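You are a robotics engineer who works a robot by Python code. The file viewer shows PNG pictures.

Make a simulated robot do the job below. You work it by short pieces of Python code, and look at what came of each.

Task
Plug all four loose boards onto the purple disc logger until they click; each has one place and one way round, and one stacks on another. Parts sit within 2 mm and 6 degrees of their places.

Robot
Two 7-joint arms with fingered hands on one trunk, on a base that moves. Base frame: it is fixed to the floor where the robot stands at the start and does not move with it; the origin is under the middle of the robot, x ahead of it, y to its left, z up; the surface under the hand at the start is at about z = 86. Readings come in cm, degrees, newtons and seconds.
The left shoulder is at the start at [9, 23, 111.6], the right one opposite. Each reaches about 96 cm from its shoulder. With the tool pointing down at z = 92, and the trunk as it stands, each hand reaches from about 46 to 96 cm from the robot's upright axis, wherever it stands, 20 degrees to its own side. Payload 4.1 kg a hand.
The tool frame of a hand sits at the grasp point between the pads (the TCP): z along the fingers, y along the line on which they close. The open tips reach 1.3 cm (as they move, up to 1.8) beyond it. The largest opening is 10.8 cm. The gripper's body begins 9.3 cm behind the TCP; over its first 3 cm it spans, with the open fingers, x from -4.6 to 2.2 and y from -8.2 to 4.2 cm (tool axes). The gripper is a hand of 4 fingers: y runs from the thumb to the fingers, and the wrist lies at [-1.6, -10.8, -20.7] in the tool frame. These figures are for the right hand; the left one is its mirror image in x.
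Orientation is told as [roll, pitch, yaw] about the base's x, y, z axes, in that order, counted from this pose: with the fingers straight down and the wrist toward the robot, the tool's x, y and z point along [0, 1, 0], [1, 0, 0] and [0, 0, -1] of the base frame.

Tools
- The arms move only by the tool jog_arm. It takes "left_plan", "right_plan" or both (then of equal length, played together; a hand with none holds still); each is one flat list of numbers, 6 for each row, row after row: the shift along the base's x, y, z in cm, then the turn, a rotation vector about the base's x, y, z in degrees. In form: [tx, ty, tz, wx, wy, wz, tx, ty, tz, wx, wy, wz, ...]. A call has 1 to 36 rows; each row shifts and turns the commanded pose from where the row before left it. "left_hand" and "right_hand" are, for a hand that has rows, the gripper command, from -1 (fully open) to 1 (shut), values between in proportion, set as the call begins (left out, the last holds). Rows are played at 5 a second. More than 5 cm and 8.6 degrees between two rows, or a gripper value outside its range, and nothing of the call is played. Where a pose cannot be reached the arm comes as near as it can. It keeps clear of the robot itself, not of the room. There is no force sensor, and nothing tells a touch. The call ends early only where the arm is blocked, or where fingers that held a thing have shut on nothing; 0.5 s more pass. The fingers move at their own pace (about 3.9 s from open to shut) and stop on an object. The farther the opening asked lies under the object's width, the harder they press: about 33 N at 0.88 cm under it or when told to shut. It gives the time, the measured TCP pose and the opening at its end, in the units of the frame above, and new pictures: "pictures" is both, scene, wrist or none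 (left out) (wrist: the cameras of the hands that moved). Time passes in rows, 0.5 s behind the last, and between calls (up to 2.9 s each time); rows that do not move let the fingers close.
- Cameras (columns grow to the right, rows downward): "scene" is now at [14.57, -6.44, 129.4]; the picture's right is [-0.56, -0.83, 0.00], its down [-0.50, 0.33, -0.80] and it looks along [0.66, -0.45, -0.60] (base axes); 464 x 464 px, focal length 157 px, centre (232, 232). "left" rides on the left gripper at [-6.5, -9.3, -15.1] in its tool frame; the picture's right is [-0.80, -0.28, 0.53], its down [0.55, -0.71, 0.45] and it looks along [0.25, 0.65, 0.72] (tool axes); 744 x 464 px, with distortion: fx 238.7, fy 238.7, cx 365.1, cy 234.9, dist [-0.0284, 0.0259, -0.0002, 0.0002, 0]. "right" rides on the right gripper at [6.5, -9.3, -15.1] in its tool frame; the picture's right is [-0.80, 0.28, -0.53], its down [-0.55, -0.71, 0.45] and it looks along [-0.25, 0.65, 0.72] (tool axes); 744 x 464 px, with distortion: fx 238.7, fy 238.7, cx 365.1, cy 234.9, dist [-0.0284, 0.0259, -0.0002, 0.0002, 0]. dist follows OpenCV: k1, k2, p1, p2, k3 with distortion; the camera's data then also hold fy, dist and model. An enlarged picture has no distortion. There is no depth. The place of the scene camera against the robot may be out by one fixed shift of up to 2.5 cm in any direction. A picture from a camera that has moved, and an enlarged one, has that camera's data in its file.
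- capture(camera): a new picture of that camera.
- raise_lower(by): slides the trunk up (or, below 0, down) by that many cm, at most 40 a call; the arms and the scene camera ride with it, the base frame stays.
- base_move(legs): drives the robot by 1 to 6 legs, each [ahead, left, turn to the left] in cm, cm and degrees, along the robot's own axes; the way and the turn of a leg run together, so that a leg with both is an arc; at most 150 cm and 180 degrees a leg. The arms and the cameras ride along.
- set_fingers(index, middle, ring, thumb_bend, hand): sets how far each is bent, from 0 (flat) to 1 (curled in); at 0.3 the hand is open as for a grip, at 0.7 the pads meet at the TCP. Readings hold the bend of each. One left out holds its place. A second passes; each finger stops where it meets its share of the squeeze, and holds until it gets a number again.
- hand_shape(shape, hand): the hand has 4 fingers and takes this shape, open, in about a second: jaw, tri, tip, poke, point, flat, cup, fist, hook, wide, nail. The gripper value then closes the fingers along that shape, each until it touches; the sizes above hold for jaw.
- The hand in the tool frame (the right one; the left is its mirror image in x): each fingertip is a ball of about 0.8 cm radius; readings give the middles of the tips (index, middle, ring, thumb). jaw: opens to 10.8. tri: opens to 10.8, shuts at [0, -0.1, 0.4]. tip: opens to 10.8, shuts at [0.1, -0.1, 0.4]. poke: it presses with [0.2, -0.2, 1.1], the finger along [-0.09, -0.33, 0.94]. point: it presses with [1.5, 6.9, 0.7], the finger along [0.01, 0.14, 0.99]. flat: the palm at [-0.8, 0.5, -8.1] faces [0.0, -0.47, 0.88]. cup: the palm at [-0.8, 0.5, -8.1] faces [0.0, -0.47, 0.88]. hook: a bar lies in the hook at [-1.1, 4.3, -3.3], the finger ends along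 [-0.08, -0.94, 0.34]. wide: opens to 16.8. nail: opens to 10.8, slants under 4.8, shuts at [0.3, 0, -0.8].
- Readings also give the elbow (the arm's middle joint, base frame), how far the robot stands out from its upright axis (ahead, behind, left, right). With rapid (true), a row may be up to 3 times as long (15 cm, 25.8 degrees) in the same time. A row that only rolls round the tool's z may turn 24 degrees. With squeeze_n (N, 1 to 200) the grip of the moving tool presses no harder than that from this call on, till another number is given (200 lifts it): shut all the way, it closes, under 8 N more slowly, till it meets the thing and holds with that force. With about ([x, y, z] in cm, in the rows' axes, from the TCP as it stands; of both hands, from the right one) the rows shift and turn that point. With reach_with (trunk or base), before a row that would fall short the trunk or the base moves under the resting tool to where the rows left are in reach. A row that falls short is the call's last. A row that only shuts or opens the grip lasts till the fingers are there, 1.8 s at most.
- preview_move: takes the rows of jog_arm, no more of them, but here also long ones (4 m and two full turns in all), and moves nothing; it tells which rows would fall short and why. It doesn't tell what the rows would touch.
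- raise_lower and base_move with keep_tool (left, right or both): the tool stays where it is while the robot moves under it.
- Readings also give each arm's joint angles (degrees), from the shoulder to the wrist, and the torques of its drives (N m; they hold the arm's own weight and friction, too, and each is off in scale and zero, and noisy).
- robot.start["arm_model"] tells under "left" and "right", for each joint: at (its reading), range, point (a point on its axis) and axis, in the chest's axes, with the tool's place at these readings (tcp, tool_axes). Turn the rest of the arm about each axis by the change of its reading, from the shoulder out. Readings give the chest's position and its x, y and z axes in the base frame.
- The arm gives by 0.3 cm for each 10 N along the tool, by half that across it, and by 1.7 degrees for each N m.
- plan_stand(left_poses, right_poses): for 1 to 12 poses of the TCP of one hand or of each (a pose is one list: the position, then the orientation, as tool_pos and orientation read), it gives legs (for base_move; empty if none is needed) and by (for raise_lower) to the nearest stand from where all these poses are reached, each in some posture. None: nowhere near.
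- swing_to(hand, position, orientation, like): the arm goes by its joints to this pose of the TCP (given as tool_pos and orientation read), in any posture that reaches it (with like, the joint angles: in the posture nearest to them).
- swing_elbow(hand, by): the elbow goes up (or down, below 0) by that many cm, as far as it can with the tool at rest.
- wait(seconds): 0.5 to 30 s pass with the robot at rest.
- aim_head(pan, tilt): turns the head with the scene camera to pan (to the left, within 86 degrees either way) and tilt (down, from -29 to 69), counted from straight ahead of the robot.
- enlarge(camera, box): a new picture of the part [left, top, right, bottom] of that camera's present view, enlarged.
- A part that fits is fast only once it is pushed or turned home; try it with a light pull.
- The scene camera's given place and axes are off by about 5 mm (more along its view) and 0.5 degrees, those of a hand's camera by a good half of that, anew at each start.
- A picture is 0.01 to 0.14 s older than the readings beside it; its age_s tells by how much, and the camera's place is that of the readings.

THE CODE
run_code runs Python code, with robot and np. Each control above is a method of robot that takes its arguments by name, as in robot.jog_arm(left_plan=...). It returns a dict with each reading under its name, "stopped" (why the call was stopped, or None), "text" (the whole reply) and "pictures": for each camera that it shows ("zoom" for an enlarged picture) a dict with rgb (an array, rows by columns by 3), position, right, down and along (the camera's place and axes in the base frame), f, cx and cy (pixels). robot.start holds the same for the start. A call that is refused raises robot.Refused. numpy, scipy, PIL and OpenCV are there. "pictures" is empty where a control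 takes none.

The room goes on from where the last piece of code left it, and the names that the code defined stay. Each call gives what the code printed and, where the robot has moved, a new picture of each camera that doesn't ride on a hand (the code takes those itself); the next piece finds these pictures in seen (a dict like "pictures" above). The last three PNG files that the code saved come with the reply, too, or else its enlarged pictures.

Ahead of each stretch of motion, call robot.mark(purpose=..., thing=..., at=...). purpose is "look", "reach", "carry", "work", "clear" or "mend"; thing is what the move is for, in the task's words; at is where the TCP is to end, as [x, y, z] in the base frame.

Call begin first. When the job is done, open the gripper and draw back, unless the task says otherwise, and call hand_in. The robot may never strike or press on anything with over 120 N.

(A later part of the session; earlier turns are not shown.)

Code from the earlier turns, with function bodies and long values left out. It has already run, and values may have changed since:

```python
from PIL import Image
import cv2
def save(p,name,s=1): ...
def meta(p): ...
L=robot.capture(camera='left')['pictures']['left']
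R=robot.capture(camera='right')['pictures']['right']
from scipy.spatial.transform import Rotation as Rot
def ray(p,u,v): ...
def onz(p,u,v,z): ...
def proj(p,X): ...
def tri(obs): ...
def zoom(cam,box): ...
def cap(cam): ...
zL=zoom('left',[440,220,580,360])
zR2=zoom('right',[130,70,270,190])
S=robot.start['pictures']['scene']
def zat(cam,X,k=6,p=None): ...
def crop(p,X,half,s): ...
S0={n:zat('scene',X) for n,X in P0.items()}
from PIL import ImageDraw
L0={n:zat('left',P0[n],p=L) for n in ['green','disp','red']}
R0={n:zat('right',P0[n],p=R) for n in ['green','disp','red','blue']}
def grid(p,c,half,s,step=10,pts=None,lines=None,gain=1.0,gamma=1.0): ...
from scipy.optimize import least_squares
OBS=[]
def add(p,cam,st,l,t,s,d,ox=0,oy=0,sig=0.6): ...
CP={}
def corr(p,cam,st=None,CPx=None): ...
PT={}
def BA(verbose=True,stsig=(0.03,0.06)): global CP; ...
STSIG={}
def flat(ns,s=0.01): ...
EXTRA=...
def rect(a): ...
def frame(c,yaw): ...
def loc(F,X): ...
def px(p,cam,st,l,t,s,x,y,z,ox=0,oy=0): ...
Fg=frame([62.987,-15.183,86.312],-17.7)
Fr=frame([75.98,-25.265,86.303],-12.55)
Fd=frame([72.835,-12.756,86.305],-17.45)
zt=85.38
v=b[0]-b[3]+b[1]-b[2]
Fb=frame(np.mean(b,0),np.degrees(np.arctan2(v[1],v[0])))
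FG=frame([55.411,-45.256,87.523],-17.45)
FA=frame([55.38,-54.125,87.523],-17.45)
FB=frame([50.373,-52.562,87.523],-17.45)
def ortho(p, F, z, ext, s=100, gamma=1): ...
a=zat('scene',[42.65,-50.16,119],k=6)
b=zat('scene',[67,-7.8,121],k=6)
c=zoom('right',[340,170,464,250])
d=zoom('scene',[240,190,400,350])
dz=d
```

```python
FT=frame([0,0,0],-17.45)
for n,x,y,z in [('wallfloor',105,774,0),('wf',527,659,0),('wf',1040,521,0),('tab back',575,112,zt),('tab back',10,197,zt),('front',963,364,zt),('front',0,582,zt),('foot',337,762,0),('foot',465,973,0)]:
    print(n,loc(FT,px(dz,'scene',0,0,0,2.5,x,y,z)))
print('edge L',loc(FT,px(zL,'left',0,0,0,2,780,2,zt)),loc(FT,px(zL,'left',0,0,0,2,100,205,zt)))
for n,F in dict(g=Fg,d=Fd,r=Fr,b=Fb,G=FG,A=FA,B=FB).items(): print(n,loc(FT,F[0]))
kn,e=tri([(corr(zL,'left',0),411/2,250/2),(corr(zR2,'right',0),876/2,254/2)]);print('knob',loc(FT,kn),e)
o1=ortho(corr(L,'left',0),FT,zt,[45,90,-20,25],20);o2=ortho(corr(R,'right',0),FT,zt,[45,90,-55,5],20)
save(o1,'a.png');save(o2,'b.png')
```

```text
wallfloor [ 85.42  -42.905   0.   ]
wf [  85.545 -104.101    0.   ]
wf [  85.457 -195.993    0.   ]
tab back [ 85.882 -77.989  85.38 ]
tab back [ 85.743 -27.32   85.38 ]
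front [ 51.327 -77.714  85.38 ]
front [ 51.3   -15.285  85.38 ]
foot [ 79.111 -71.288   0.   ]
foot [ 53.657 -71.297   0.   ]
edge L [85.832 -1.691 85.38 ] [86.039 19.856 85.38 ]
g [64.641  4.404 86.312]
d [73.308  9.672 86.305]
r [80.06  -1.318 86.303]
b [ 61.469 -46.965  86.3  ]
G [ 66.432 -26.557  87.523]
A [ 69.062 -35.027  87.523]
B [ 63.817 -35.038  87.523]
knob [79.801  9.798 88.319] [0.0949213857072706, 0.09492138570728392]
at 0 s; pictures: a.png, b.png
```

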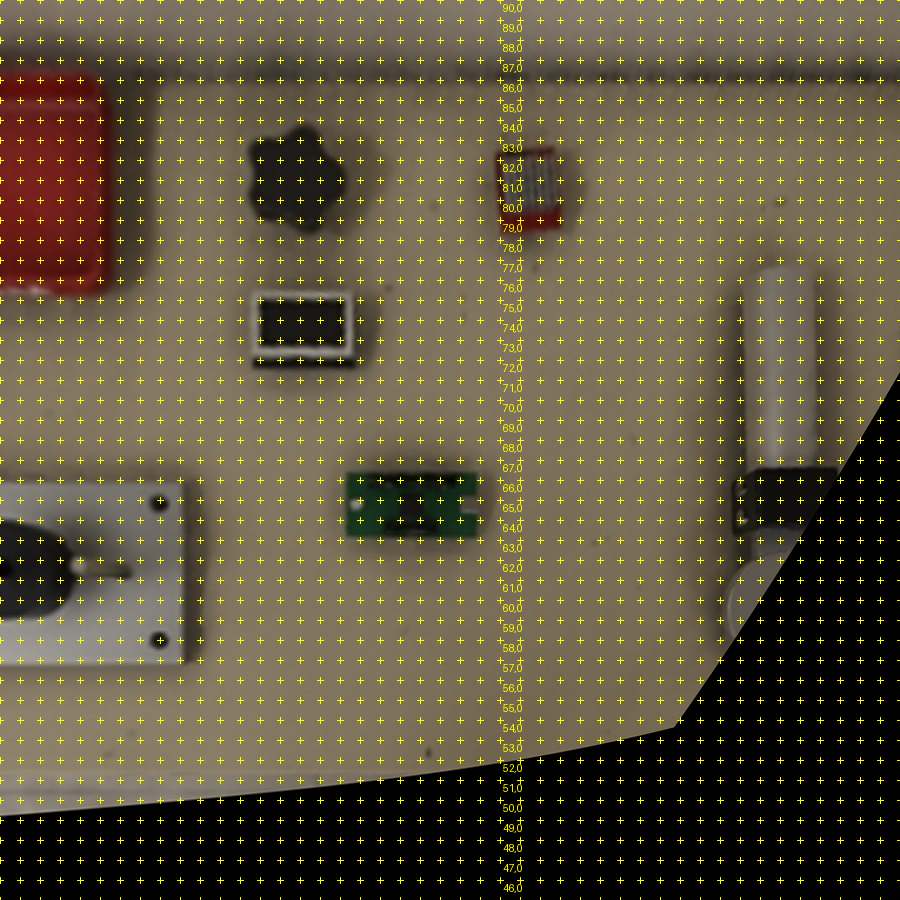

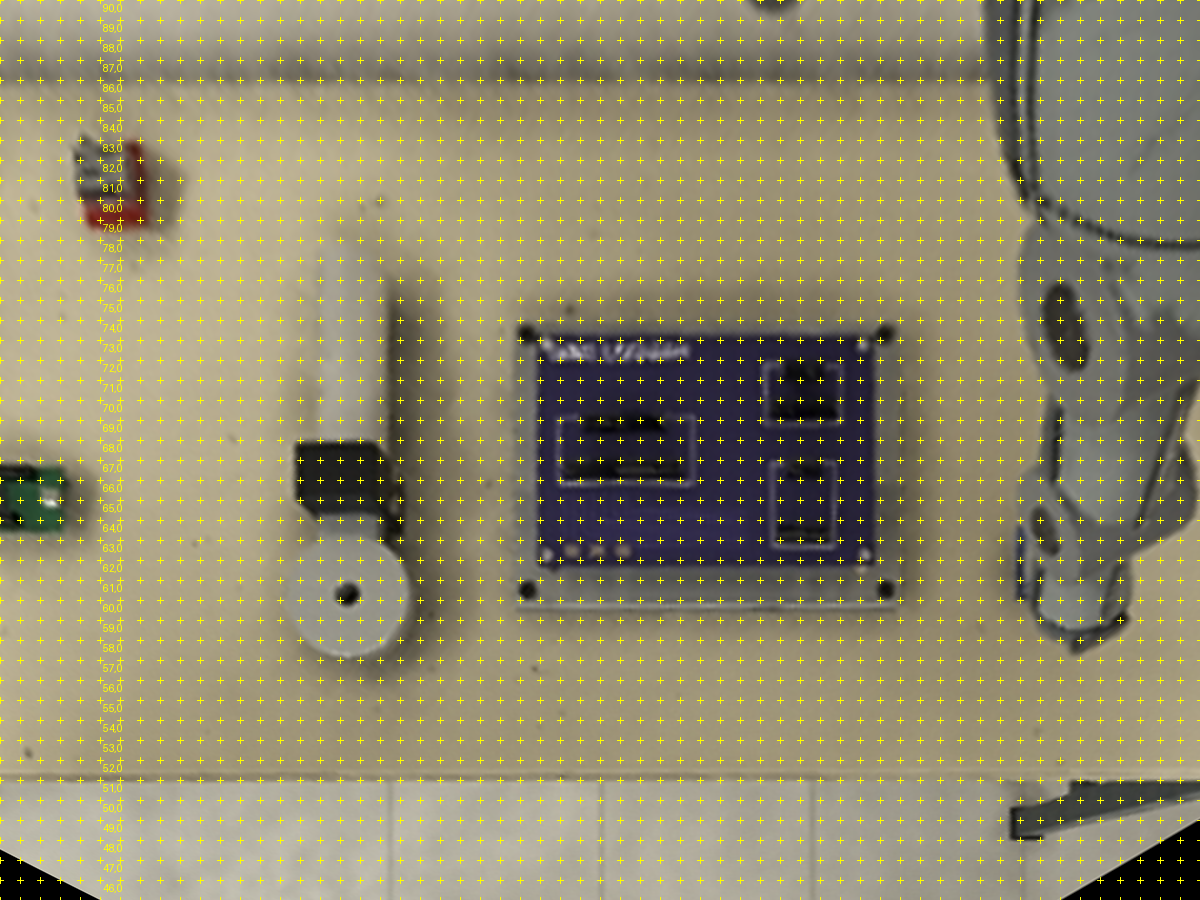

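```python
def W(F,x): return F[0]+np.array(x,float)@F[1].T
def wallimg(p,x,ext=(-45,0,92,125),s=5):
    ys=np.arange(ext[1],ext[0],-1/s);zs=np.arange(ext[3],ext[2],-1/s);Z,Y=np.meshgrid(zs,ys,indexing='ij')
    uv=proj(p,W(FT,np.stack([np.full_like(Y,x),Y,Z],-1))).astype(np.float32)-.5
    return np.log(cv2.remap(p['rgb'].astype(np.float32).mean(2),uv[...,0],uv[...,1],cv2.INTER_LINEAR)+1)
def hp(a): return cv2.GaussianBlur(a,(0,0),3)-cv2.GaussianBlur(a,(0,0),14)
ext=(-32,8,94,125)
for x in np.arange(84,91,.5):
    a,b,c=[hp(wallimg(corr(p,n,0),x,ext)) for p,n in[(L,'left'),(R,'right'),(S,'scene')]]
    print(x,round(np.corrcoef(a.ravel(),b.ravel())[0,1],3),round(np.corrcoef(a.ravel(),c.ravel())[0,1],3),round(np.corrcoef(c.ravel(),b.ravel())[0,1],3))
save(np.clip(128+np.hstack([a,b,c])*6000,0,255).astype(np.uint8),'a.png',2)
R_0=np.array([[0,1,0],[1,0,0],[0,0,-1]],float).T
def RofO(o): return Rot.from_euler('xyz',o,degrees=True)
def rows_for(poses,start):
    out=[];p,r=start
    for q,o in poses:
        s=o if isinstance(o,Rot) else RofO(o)
        out+=list(np.array(q)-p)+list(np.degrees((s*r.inv()).as_rotvec())); p,r=np.array(q,float),s
    return [float(x) for x in out]
st=robot.start
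CMD=[np.array(st['right_tool_pos']),RofO(st['right_orientation'])]
up=lambda F,h:F[0]+[0,0,h]
Y=lambda a:[0,0,a-17.45]
seq=[(up(Fb,9),Y(90)),(up(Fb,1.5),Y(90)),(up(Fb,7),Y(90)),(up(FA,6),Y(0)),(up(FA,2),Y(0)),(up(FA,8),Y(0)),(up(Fg,9),Y(90)),(up(Fg,1),Y(90)),(up(Fg,8),Y(90)),((up(Fg,8)+up(FG,7))/2,Y(0)),(up(FG,6),Y(-90)),(up(FG,1.5),Y(-90)),(up(FG,7),Y(-90)),((up(Fg,8)+up(FG,7))/2,Y(0)),(up(Fd,8),Y(90)),(up(Fd,1.5),Y(90)),(up(Fd,8),Y(90)),(up(FG,7),Y(90)),(up(FG,3),Y(90))]
r=robot.preview_move(right_plan=rows_for(seq,CMD));print(r['text'])
```

```text
84.0 0.02 0.12 0.069
84.5 0.02 0.118 0.072
85.0 0.02 0.116 0.075
85.5 0.02 0.116 0.077
86.0 0.018 0.115 0.077
86.5 0.017 0.114 0.078
87.0 0.016 0.114 0.077
87.5 0.016 0.113 0.077
88.0 0.015 0.112 0.076
88.5 0.015 0.111 0.075
89.0 0.015 0.11 0.074
89.5 0.014 0.109 0.073
90.0 0.013 0.108 0.071
90.5 0.011 0.107 0.07
every row is in reach
right fingertips at the last pose, as now bent (base frame): [[56.3, -39.2, 90.3], [58.1, -39.7, 90.3], [59.8, -40.2, 90.7], [54.1, -51.3, 90.4]]
at 0 s; pictures: scene, a.png
```

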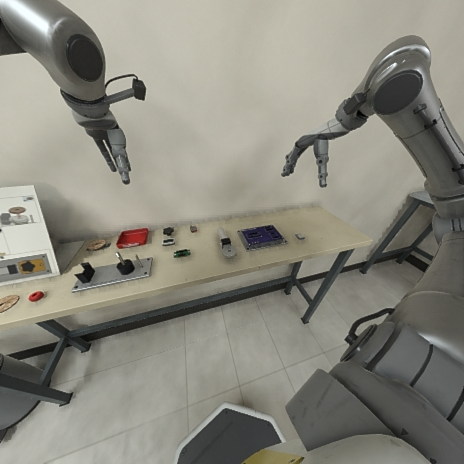

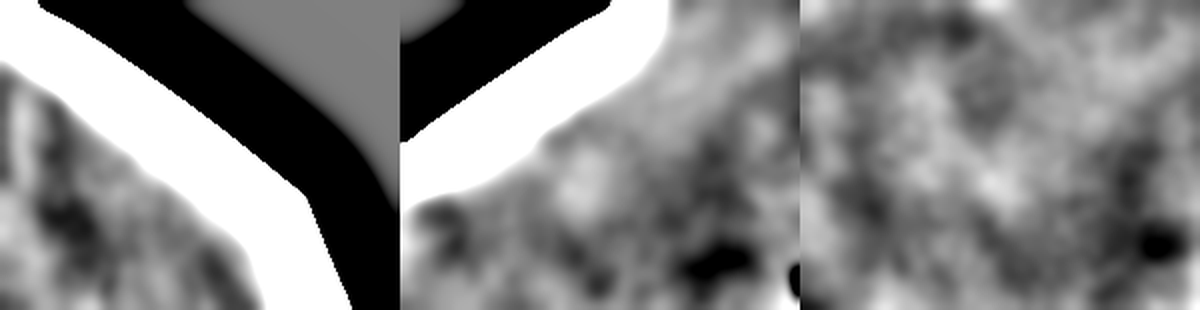

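```python
LAST=dict(robot.start); ST=0; LOG={0:LAST}
def gv(w): return float(np.clip(1-2*w/10.8,-1,1))
def show(r):
    print('ST',ST,'t',r['t'],'stopped',r['stopped'])
    print(' pos',r['right_tool_pos'],'ori',r['right_orientation'],'| cmd',CMD[0],CMD[1].as_euler('xyz',degrees=True))
    print(' w',r['right_width'],'bend',r['right_bend'],'tips',r['right_fingertips'])
    print(' q',r['right_joint angles'],'tau',r['right_joint torques'],'elbow',r['right_elbow'],'chest',r['chest position'])
def done(r):
    global LAST,ST
    LAST=r;ST+=1;LOG[ST]=r;show(r);return r
def path(poses,v=3.5,w=7.5,nmin=2):
    # smooth timing along a corner-rounded polyline through the poses
    P=[CMD[0]]+[np.array(q,float) for q,o in poses]; Q=[CMD[1]]+[o if isinstance(o,Rot) else RofO(o) for q,o in poses]
    E=np.array([q.as_euler('xyz',degrees=True) for q in Q]); X=np.hstack([np.array(P),E])
    d=[max(np.linalg.norm(P[i+1]-P[i])/v,np.degrees((Q[i+1]*Q[i].inv()).magnitude())/w,1e-3) for i in range(len(P)-1)]
    s=np.r_[0,np.cumsum(d)]; n=max(nmin,int(np.ceil(s[-1]+1.6)))
    wt=np.ones(n)
    if n>=5: wt[[0,-1]]=.4;wt[[1,-2]]=.8
    elif n>=3: wt[[0,-1]]=.6
    u=np.cumsum(wt)/wt.sum()*s[-1]
    f=lambda t:np.array([np.interp(t,s,X[:,k]) for k in range(6)])
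    out=[]
    for t in u:
        h=min(.5,t,s[-1]-t); x=(f(t-h)+2*f(t)+f(t+h))/4
        out.append((x[:3],RofO(x[3:])))
    return out
def play(pp,width=None,hold=0,**k):
    rows=rows_for(pp,CMD)+[0.]*6*hold
    if width is not None: k['right_hand']=gv(width)
    r=robot.jog_arm(right_plan=rows,**k)
    if pp: CMD[0]=np.array(pp[-1][0],float);CMD[1]=pp[-1][1] if isinstance(pp[-1][1],Rot) else RofO(pp[-1][1])
    if r['stopped']: print(r['text'])
    return done(r)
def go(poses,width=None,v=3.5,w=7.5,hold=0,nmin=2,**k): return play(path(poses,v,w,nmin),width,hold,**k)
def mark(p,t,at): robot.mark(purpose=p,thing=t,at=[round(float(x),2) for x in at])
def toolR(r=None):
    r=r or LAST; return RofO(r['right_orientation']).as_matrix()@R_0
def tips(r=None):
    r=r or LAST; return np.array(r['right_tool_pos'])+np.array(r['right_fingertips'])@toolR(r).T
tgt=W(Fb,[-0.36,0,5.5])
mark('reach','blue board',W(Fb,[-0.36,0,1.5]))
done(robot.hand_shape(shape='tri',hand='right'))
go([(tgt,Y(89.8))],width=4.4)
print(loc(Fb,tips()))
Rp=cap('right'); R1=dict(blue=zat('right',Fb[0],k=4,p=Rp)); save(Rp,'a.png',1.5); save(R1['blue'],'b.png',2)
S1=zat('scene',up(Fb,4)); save(S1,'c.png',2)
```

```text
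ST 1 t 0.9 stopped None
 pos [42.61, -50.17, 115.63] ori [0.1, 0.1, 0.0] | cmd [ 42.65 -50.16 115.66] [ 0.1  0.1 -0. ]
 w 10.52 bend [0.3, 0.3, 0.94, 0.31] tips [[1.0, 6.08, 0.4], [-0.94, 6.23, 0.42], [-2.76, -0.75, -5.76], [-0.71, -6.11, 0.24]]
 q [-0.6, 92.5, 49.5, 122.1, 98.1, -98.9, 34.3] tau [6.6, 19.68, 6.55, -1.84, -1.17, 0.86, -0.08] elbow [8.96, -61.74, 112.82] chest [0.41, -0.16, 108.56]
ST 2 t 4.4 stopped None
 pos [44.09, -63.22, 91.95] ori [-0.2, 0.1, 72.6] | cmd [ 44.214 -63.127  91.8  ] [ 0.    0.   72.35]
 w 4.43 bend [0.54, 0.54, 0.95, 0.53] tips [[0.91, 2.91, 0.42], [-1.04, 2.93, 0.4], [-2.71, -0.72, -5.95], [-0.12, -3.0, 0.3]]
 q [2.6, 82.3, 20.4, 86.3, 116.9, -100.6, -68.0] tau [8.53, 23.57, 8.14, 2.79, -0.09, 0.33, -0.04] elbow [10.45, -61.65, 104.72] chest [0.43, -0.2, 108.6]
[[-1.373  2.779  5.222]
 [ 0.577  2.808  5.249]
 [ 2.243 -0.823 11.611]
 [-0.315 -3.126  5.356]]
at 4 s; pictures: scene, a.png, b.png, c.png
```

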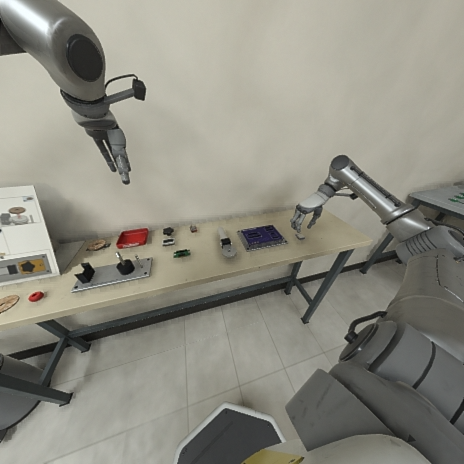

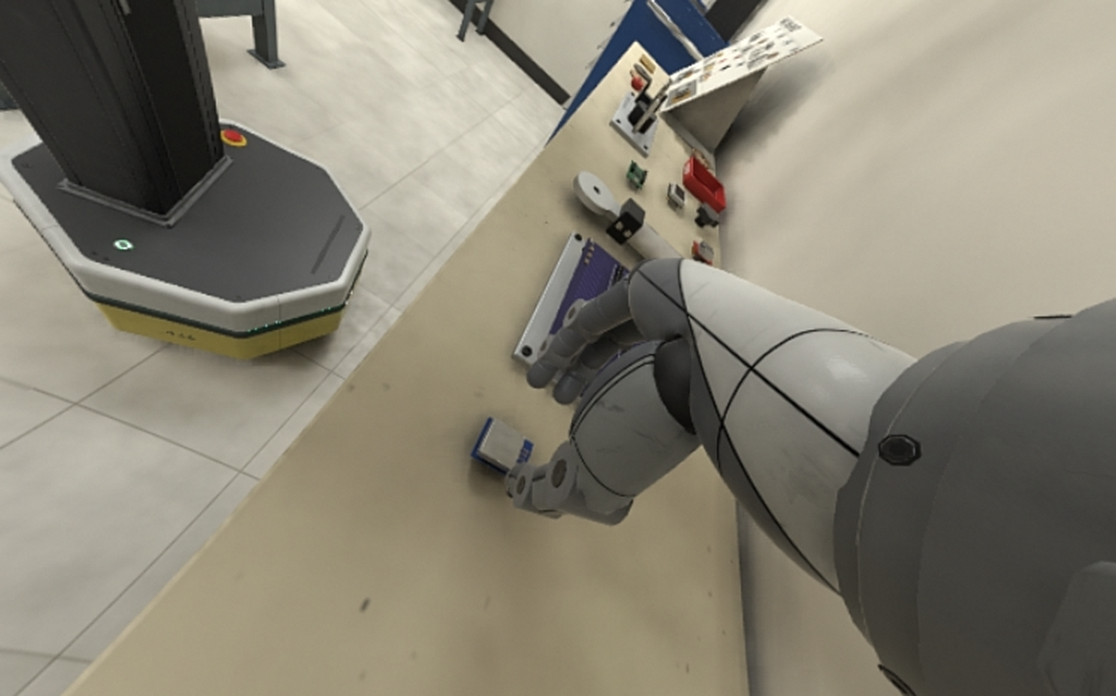

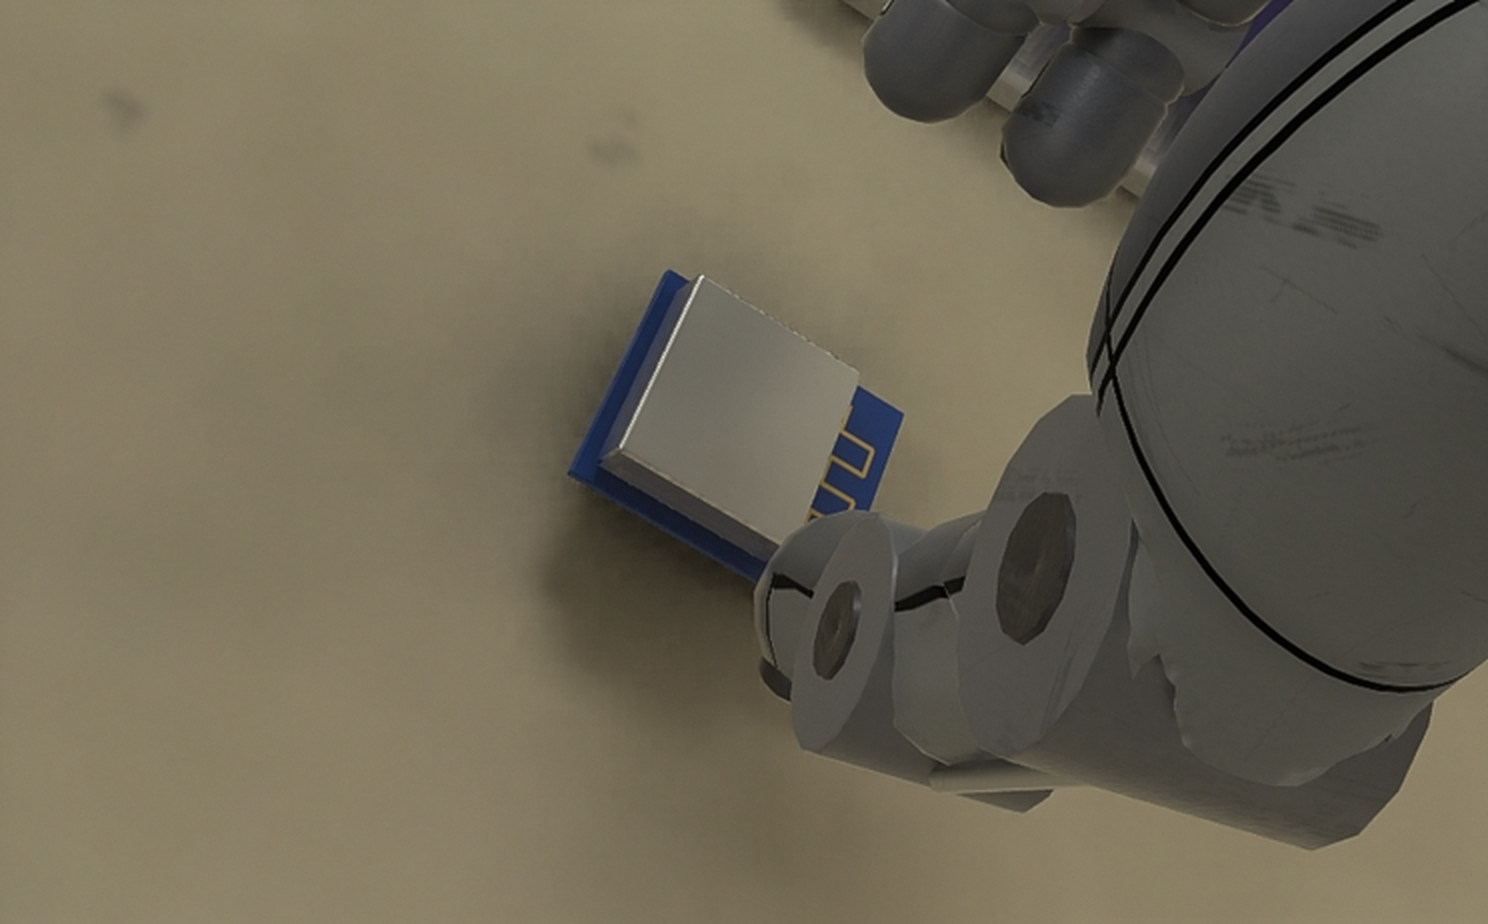

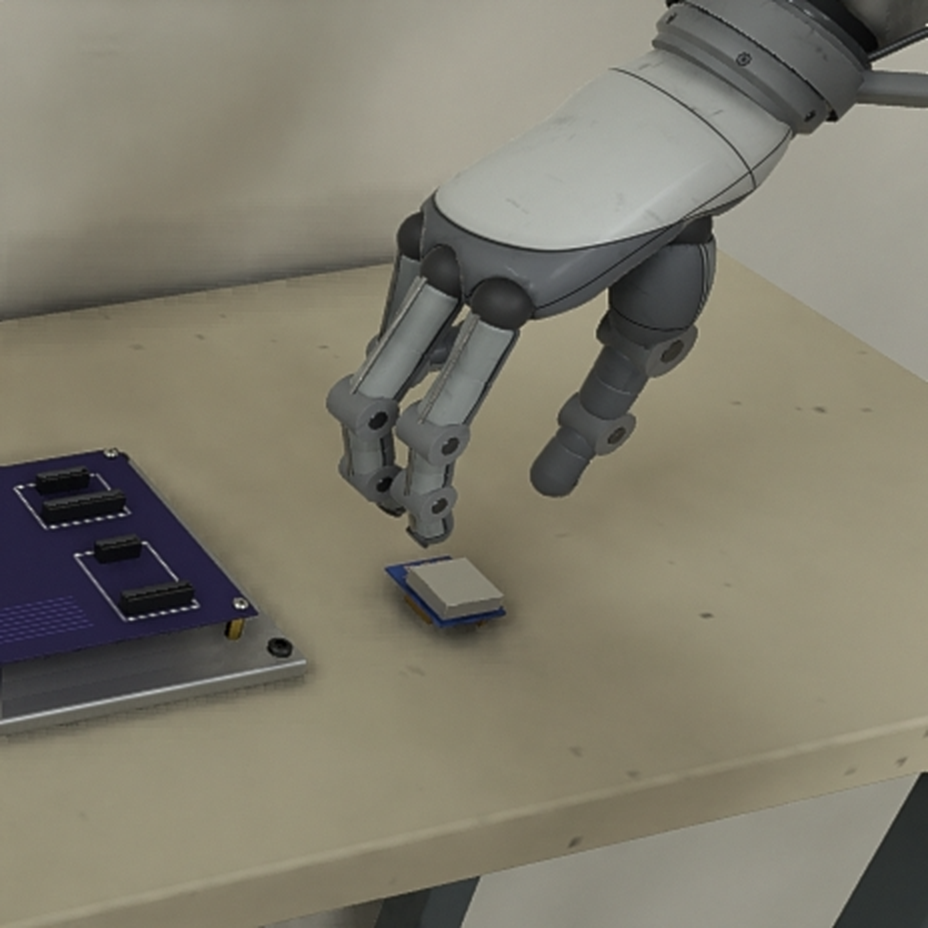

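```python
add(R1['blue'],'right',2,0,0,2,dict(bNL=(668,268),bFL=(905,413),bNR=(569,473),bcNL=(702,275),bcNR=(620,449),bcFL=(859,372)),sig=.7)
add(R1['blue'],'right',2,0,0,2,dict(spot2=(125,108)),sig=2)
add(R0['blue'],'right',0,0,0,1.5,dict(spot2=(375,656)),sig=1.5)
add(S0['blue'],'scene',0,190,192,10,dict(bNR=(1502,517),bcNL=(1196,483),bcNR=(1482,430),bcFL=(1008,288)),ox=800)
BA()
for n in PT:
    if n[0]=='b' or n[:2]=='sp': print(n,PT[n],loc(Fb,PT[n]))
def circ(p,C,r=.8):
    d=C-p['position'];d/=np.linalg.norm(d);a=np.cross(d,[0,0,1.]);a/=np.linalg.norm(a);b=np.cross(d,a)
    P=[C+r*(np.cos(t)*a+np.sin(t)*b) for t in np.linspace(0,2*np.pi,33)]
    return [(P[i],P[i+1]) for i in range(0,32)]
def tiplines(p,idx=(0,1,3)): return sum([circ(p,tips()[i],.8 if i<3 else .9) for i in idx],[])
R1['tips']=zat('right',np.array(LAST['right_tool_pos']),k=3.5,p=Rp)
q=corr(R1['tips'],'right'); save(grid(q,(372,231),(372,231),2,50,lines=tiplines(q),gamma=.7),'a.png')
q=corr(S1,'scene',0); save(grid(q,(232,260),(80,70),7,20,lines=tiplines(q),pts=[PT['bNL'],PT['bFL'],PT['bNR']]),'b.png')
R1['far']=zoom('right',[330,90,500,196]); q=corr(R1['far'],'right',2)
save(grid(q,(372,231),(372,231),2,50,pts=list(PT.values())),'c.png')
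print(meta(S1))
```

```text
cost 9.218903540795239 98
left [ 0.085  0.031 -0.031  0.141  0.147  0.188]
right [-0.021  0.083 -0.088 -0.095 -0.097 -0.012]
scene [ 0.489 -1.407  0.156 -0.174 -0.441 -0.474]
('left', 0) [-0.001 -0.001 -0.001 -0.001  0.001 -0.015]
('right', 0) [-0.002  0.003  0.002  0.006  0.005  0.004]
('right', 2) [ 0.003 -0.002 -0.002 -0.004 -0.003 -0.004]
('scene', 0) [ 0.    -0.     0.     0.     0.003  0.008]
spot1 [ 72.254 -24.756  85.558] [14.706 45.074 -0.742]
bFL [ 46.572 -62.452  86.429] [1.681 1.359 0.129]
bNL [ 43.12  -61.324  86.415] [-1.95   1.386  0.115]
bNR [ 42.246 -64.026  86.431] [-1.963 -1.454  0.131]
bcNL [ 43.287 -61.611  87.122] [-1.704  1.164  0.822]
bcNR [ 42.542 -63.868  87.135] [-1.728 -1.214  0.835]
bcFL [ 45.503 -62.338  87.13 ] [0.628 1.144 0.83 ]
spot2 [ 36.732 -60.662  85.48 ] [-8.237  0.077 -0.82 ]
crop 0 0 2
crop 152 190 7
crop 0 0 2
{'position': array([ 14.6 ,  -6.49, 129.44]), 'right': array([-0.558, -0.83 , -0.   ]), 'down': array([-0.497,  0.335, -0.8  ]), 'along': array([ 0.664, -0.446, -0.599]), 'f': 933.7, 'cx': -181.4, 'cy': 267.7, 'age_s': 0.017}
at 4 s; pictures: a.png, b.png, c.png
```

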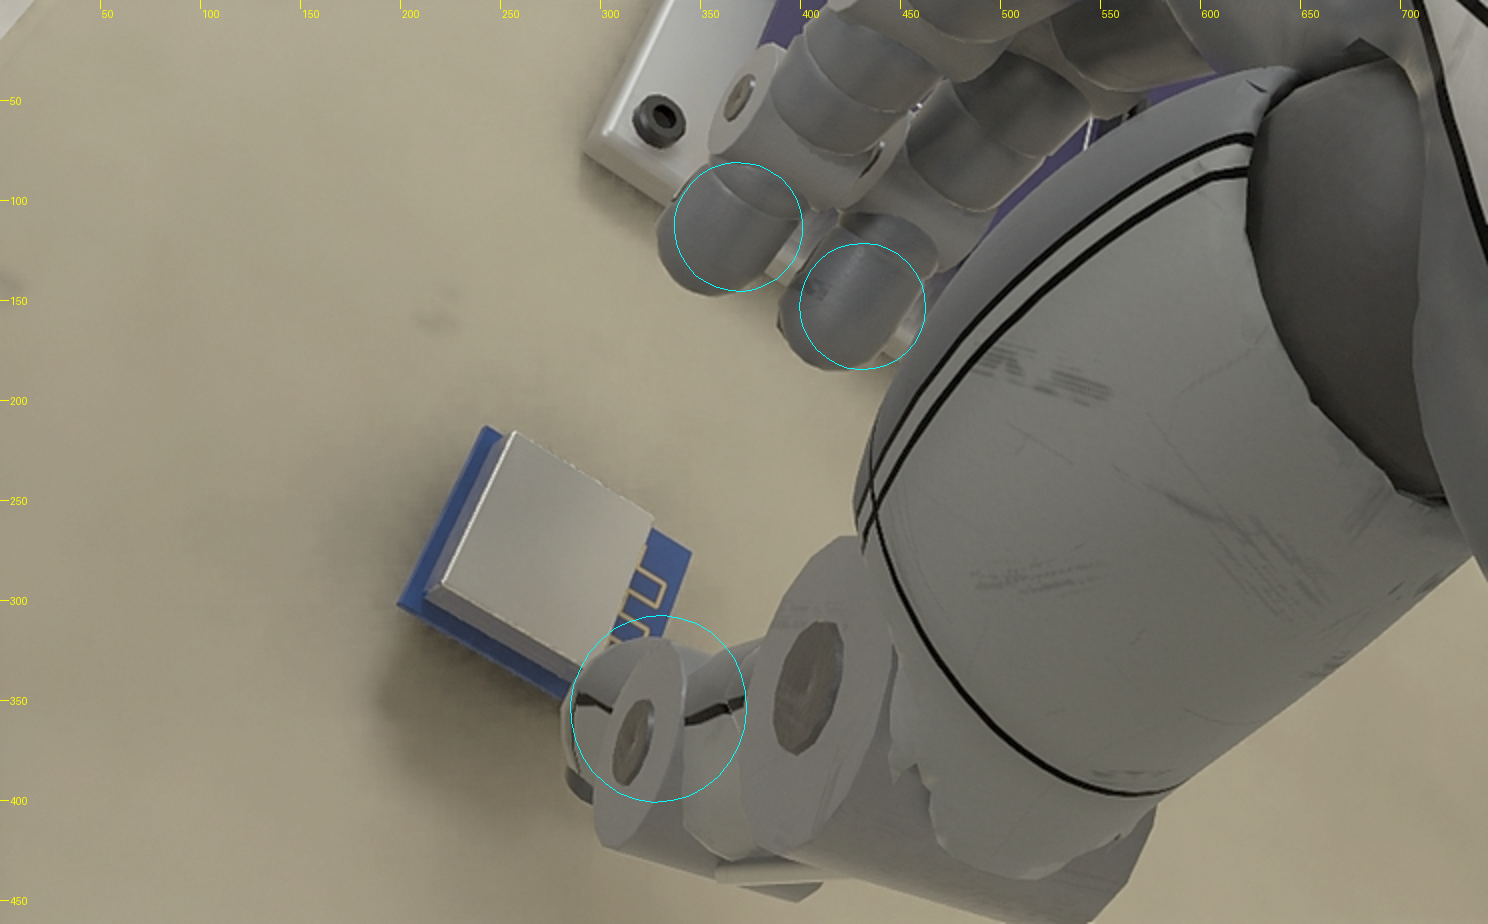

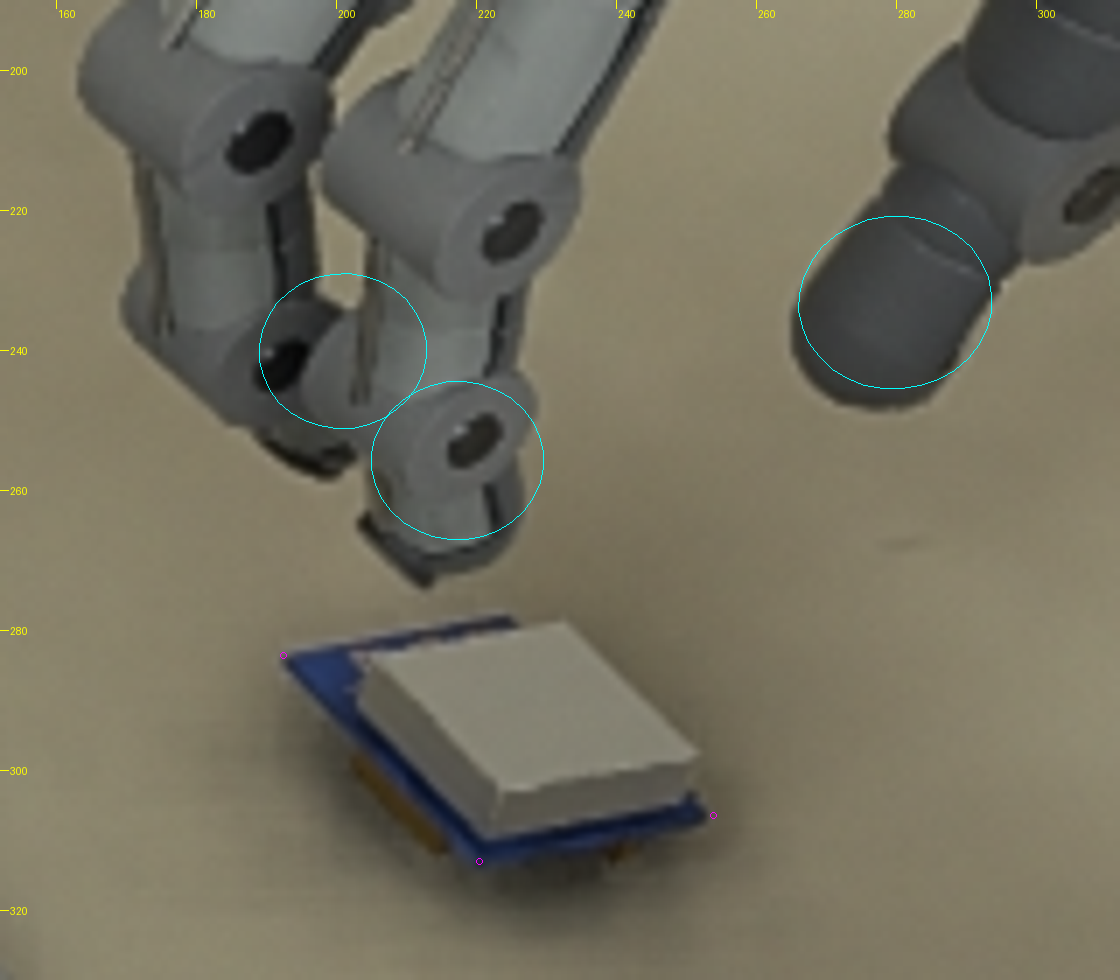

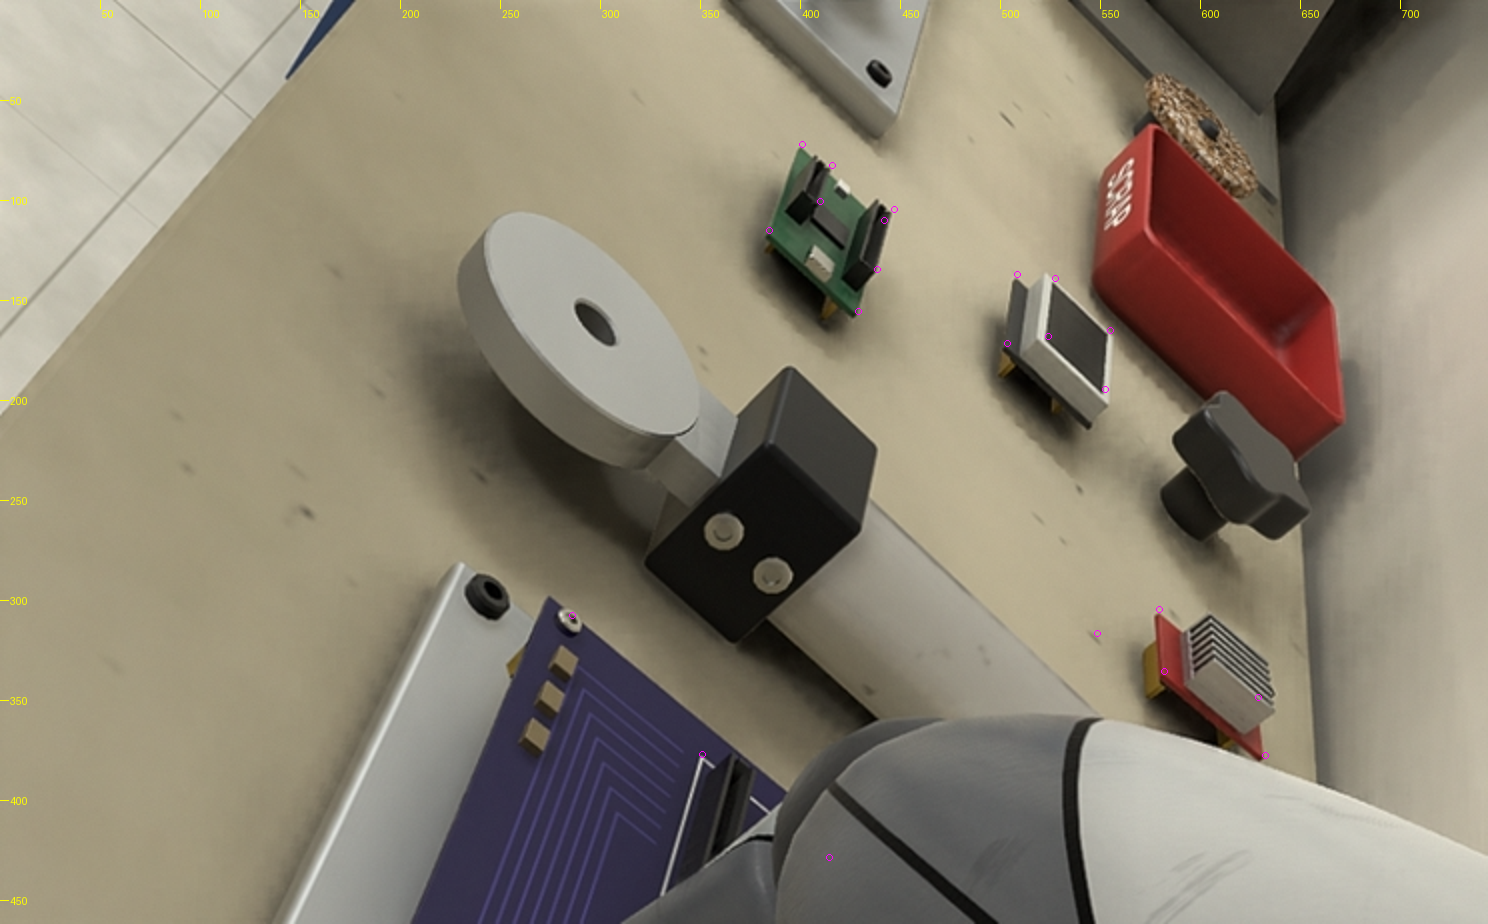

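```python
add(R1['far'],'right',2,0,0,2,dict(gNL=(800,149),gNR=(765,234),gFR=(856,314),rNL=(1157,614),rFR=(1263,757),dNL=(1015,279),GNL=(702,758),scNL=(570,619),dsFR=(1103,392),dsNR=(1046,339)),sig=1)
FIX=[]
def addtip(p,cam,st,l,t,s,d,sig=1.5,r=None):
    for i,(x,y) in d.items(): FIX.append((meta(p),cam,st,tips(r)[i],np.array([l+x/s,t+y/s]),sig))
addtip(R1['tips'],'right',None,0,0,2,{0:(714,239),1:(834,315)},1.5)
addtip(R1['tips'],'right',None,0,0,2,{3:(638,720)},3)
addtip(S1,'scene',0,152,190,7,{3:(873,335),0:(445,505)},1.0)
addtip(c if isinstance(c,dict) else R1['tips'],'right',None,0,0,1.7,{},2)
def BA(verbose=True,stsig=(0.03,0.06)):
    global CP
    from collections import defaultdict
    by=defaultdict(list)
    for o in OBS: by[o['n']].append(o)
    names=[n for n in by if len({(o['cam'],o['st']) for o in by[n]})>1]
    obs=[o for o in OBS if o['n'] in names]
    keys=['left','right','scene']+sorted({(o['cam'],o['st']) for o in obs},key=str)
    x0=np.concatenate([CP.get(k,np.zeros(6)) for k in keys]+[tri([(corr(o['p'],o['cam'],o['st']),*o['uv']) for o in by[n]])[0] for n in names])
    groups=defaultdict(list)
    for o in obs: groups[(o['cam'],o['st'],o['p']['cx'],o['p']['cy'],o['p']['f'])].append(o)
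    def un(x):
        return {k:x[6*i:6*i+6] for i,k in enumerate(keys)},{n:x[6*len(keys)+3*i:6*len(keys)+3*i+3] for i,n in enumerate(names)}
    def res(x):
        C,Pn=un(x); r=[]
        for g in groups.values():
            q=corr(g[0]['p'],g[0]['cam'],g[0]['st'],C)
            r.append(((proj(q,np.array([Pn[o['n']] for o in g]))-np.array([o['uv'] for o in g]))/np.array([[o['sig']] for o in g])).ravel())
        for p,cam,st,X,uv,sig in FIX: r.append((proj(corr(p,cam,st,C),X)-uv)/sig)
        for k in keys:
            s=(1.3,.5) if k=='scene' else (.25,.28) if k in('left','right') else STSIG.get(k,stsig)
            r.append(C[k]/np.repeat(s,3))
        for e in EXTRA: r.append(np.atleast_1d(e(Pn)))
        return np.concatenate(r)
    so=least_squares(res,x0,loss='soft_l1',f_scale=2)
    C,Pn=un(so.x); CP=C; PT.update(Pn)
    for g in groups.values():
        for o in g:
            e=proj(corr(o['p'],o['cam'],o['st']),Pn[o['n']])-o['uv']
            if np.linalg.norm(e)>2.5*o['sig']: print('big',o['cam'],o['st'],o['n'],e)
    if verbose:
        print('cost',so.cost,len(so.fun)-len(so.x))
        for k in keys: print(k,C[k])
        for p,cam,st,X,uv,sig in FIX: print('tip',cam,proj(corr(p,cam,st),X)-uv)
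    return so
EXTRA.append(flat(['gFL','rNL','dNL','bNL','bNR','bFL'],0.02))
BA()
PT['rFL']=PT['rFR']+PT['rNL']-PT['rNR'];PT['bFR']=PT['bFL']+PT['bNR']-PT['bNL'];PT['bcFR']=PT['bcFL']+PT['bcNR']-PT['bcNL']
for a in ['G','A','B','g','ds','r','b','bc']: rect(a)
print(PT['spot1'],PT['spot2'])
save(zoom('left',[200,270,340,380]),'a.png',2)
```

```text
cost 17.72471490123474 134
left [-0.015 -0.164 -0.317  0.35   0.145  0.182]
right [ 0.222 -0.076 -0.35  -0.081  0.06   0.071]
scene [ 0.453 -1.773  0.048 -0.103 -0.353 -0.415]
('left', 0) [-0.001 -0.002  0.004 -0.003 -0.005 -0.016]
('right', 0) [ 0.001  0.009 -0.009  0.016  0.027  0.017]
('right', 2) [-0.012 -0.009  0.     0.005  0.008 -0.005]
('scene', 0) [ 0.    -0.     0.001 -0.     0.002  0.007]
tip right [ 0.543 -0.235]
tip right [2.043 0.833]
tip right [-2.325 -2.806]
tip scene [0.972 1.192]
tip scene [-0.178 -0.361]
G c [ 55.231 -45.352  88.193] LR 6.379 NF 3.161 yaw -17.51 -17.61
A c [ 55.174 -54.165  88.194] LR 3.555 NF 2.767 yaw -17.71 -17.47
B c [ 50.202 -52.597  88.193] LR 2.96 NF 3.954 yaw -17.66 -17.7
g c [ 62.874 -15.462  86.95 ] LR 6.416 NF 3.186 yaw -17.88 -17.88
ds c [ 72.667 -13.079  87.72 ] LR 4.199 NF 2.383 yaw -17.53 -17.72
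r c [ 75.766 -25.529  86.952] LR 2.985 NF 3.99 yaw -12.62 -12.86
b c [ 44.43  -63.269  86.952] LR 2.823 NF 3.621 yaw -18.03 -18.19
bc c [ 44.045 -63.131  87.648] LR 2.37 NF 2.322 yaw -18.42 -18.28
[ 72.339 -24.921  86.034] [ 36.787 -60.689  86.013]
at 4 s; pictures: a.png
```

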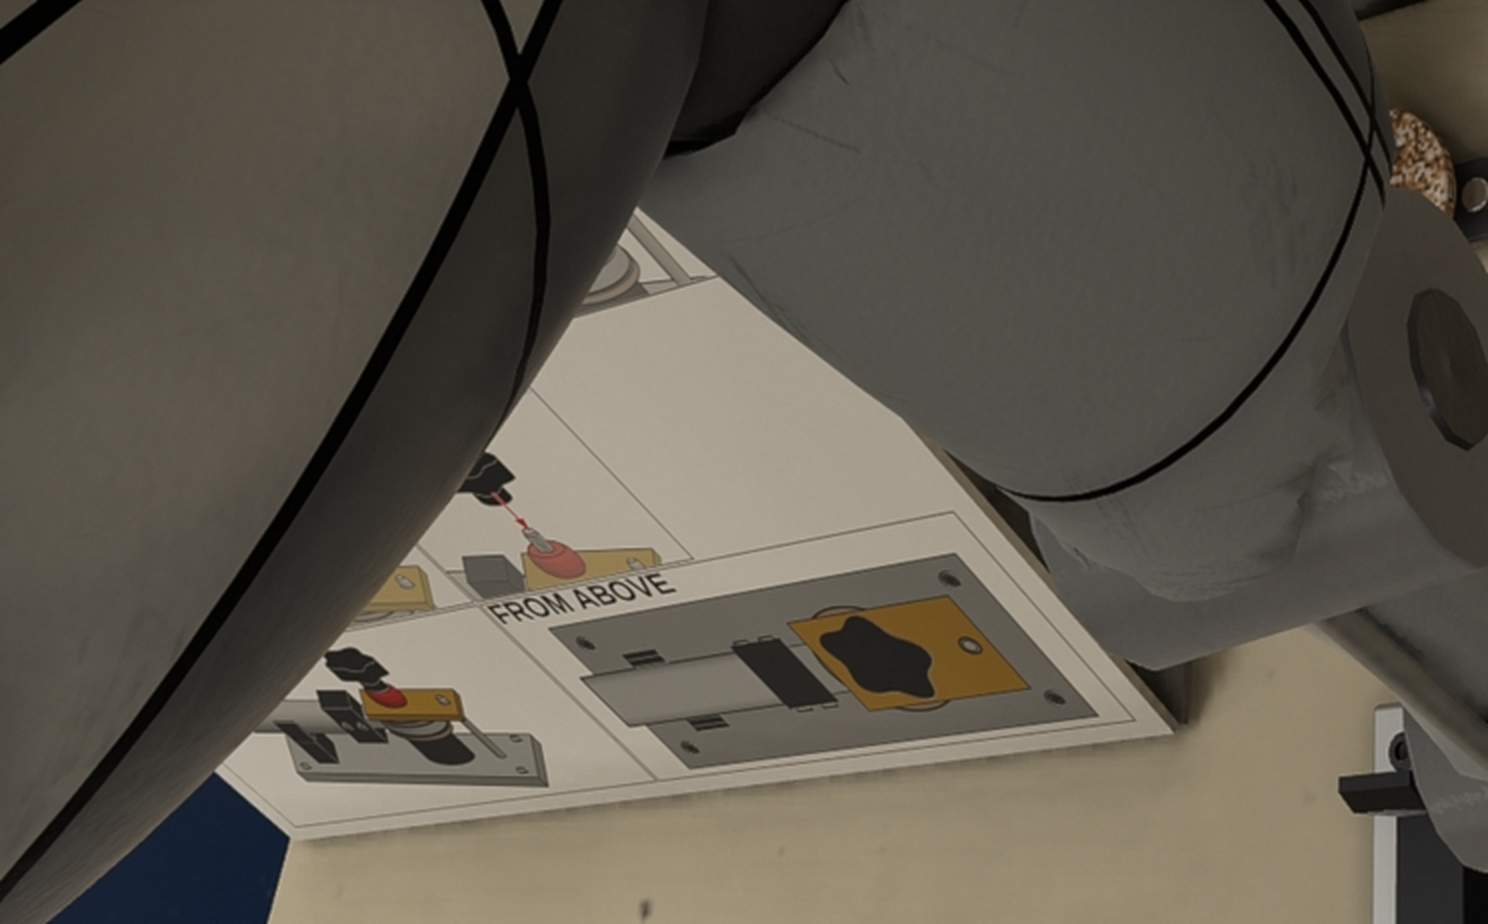

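```python
def frm(a):
    FL,FR,NR,NL=[PT[a+b] for b in ['FL','FR','NR','NL']]
    u=(FL-FR+NL-NR)/2; v=(FL-NL+FR-NR)/2
    w=np.array([u[1],-u[0]])*np.linalg.norm(u)+v[:2]*np.linalg.norm(v)
    return frame((FL+FR+NR+NL)/4,np.degrees(np.arctan2(w[1],w[0])))
def yawof(F): return np.degrees(np.arctan2(F[1][1,0],F[1][0,0]))
Fb=frm('b');zt=86.02
def err(): return np.array(LAST['right_tool_pos'])-CMD[0]
tgt=W(Fb,[-0.41-0.06,0,0.96])
go([(tgt-err(),[0.1,-0.05,71.7])],v=1.6)
print(loc(Fb,tips()))
Rp=cap('right'); R2=zat('right',Fb[0],k=5,p=Rp)
q=corr(R2,'right'); save(grid(q,(372,231),(372,231),2,50,pts=[PT[n] for n in PT if n[0]=='b'],gamma=.7),'a.png')
S2=zat('scene',up(Fb,2));q=corr(S2,'scene',0); save(grid(q,up(Fb,1),(80,60),7,20),'b.png')
```

```text
ST 3 t 5.7 stopped None
 pos [43.96, -63.12, 87.81] ori [0.0, -0.1, 71.8] | cmd [ 44.107 -63.03   87.762] [ 0.1  -0.05 71.7 ]
 w 4.43 bend [0.54, 0.54, 0.95, 0.53] tips [[0.91, 2.91, 0.42], [-1.04, 2.93, 0.4], [-2.71, -0.72, -5.95], [-0.12, -3.0, 0.3]]
 q [0.7, 79.1, 19.3, 87.3, 114.0, -98.1, -69.6] tau [7.67, 23.82, 9.13, 3.31, -0.22, 0.3, -0.13] elbow [10.05, -61.58, 102.35] chest [0.43, -0.2, 108.6]
[[-1.399  2.907  0.443]
 [ 0.551  2.925  0.463]
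 [ 2.216 -0.739  6.806]
 [-0.376 -3.005  0.552]]
crop 0 0 2
crop 148 209 7
at 6 s; pictures: scene, a.png, b.png
```

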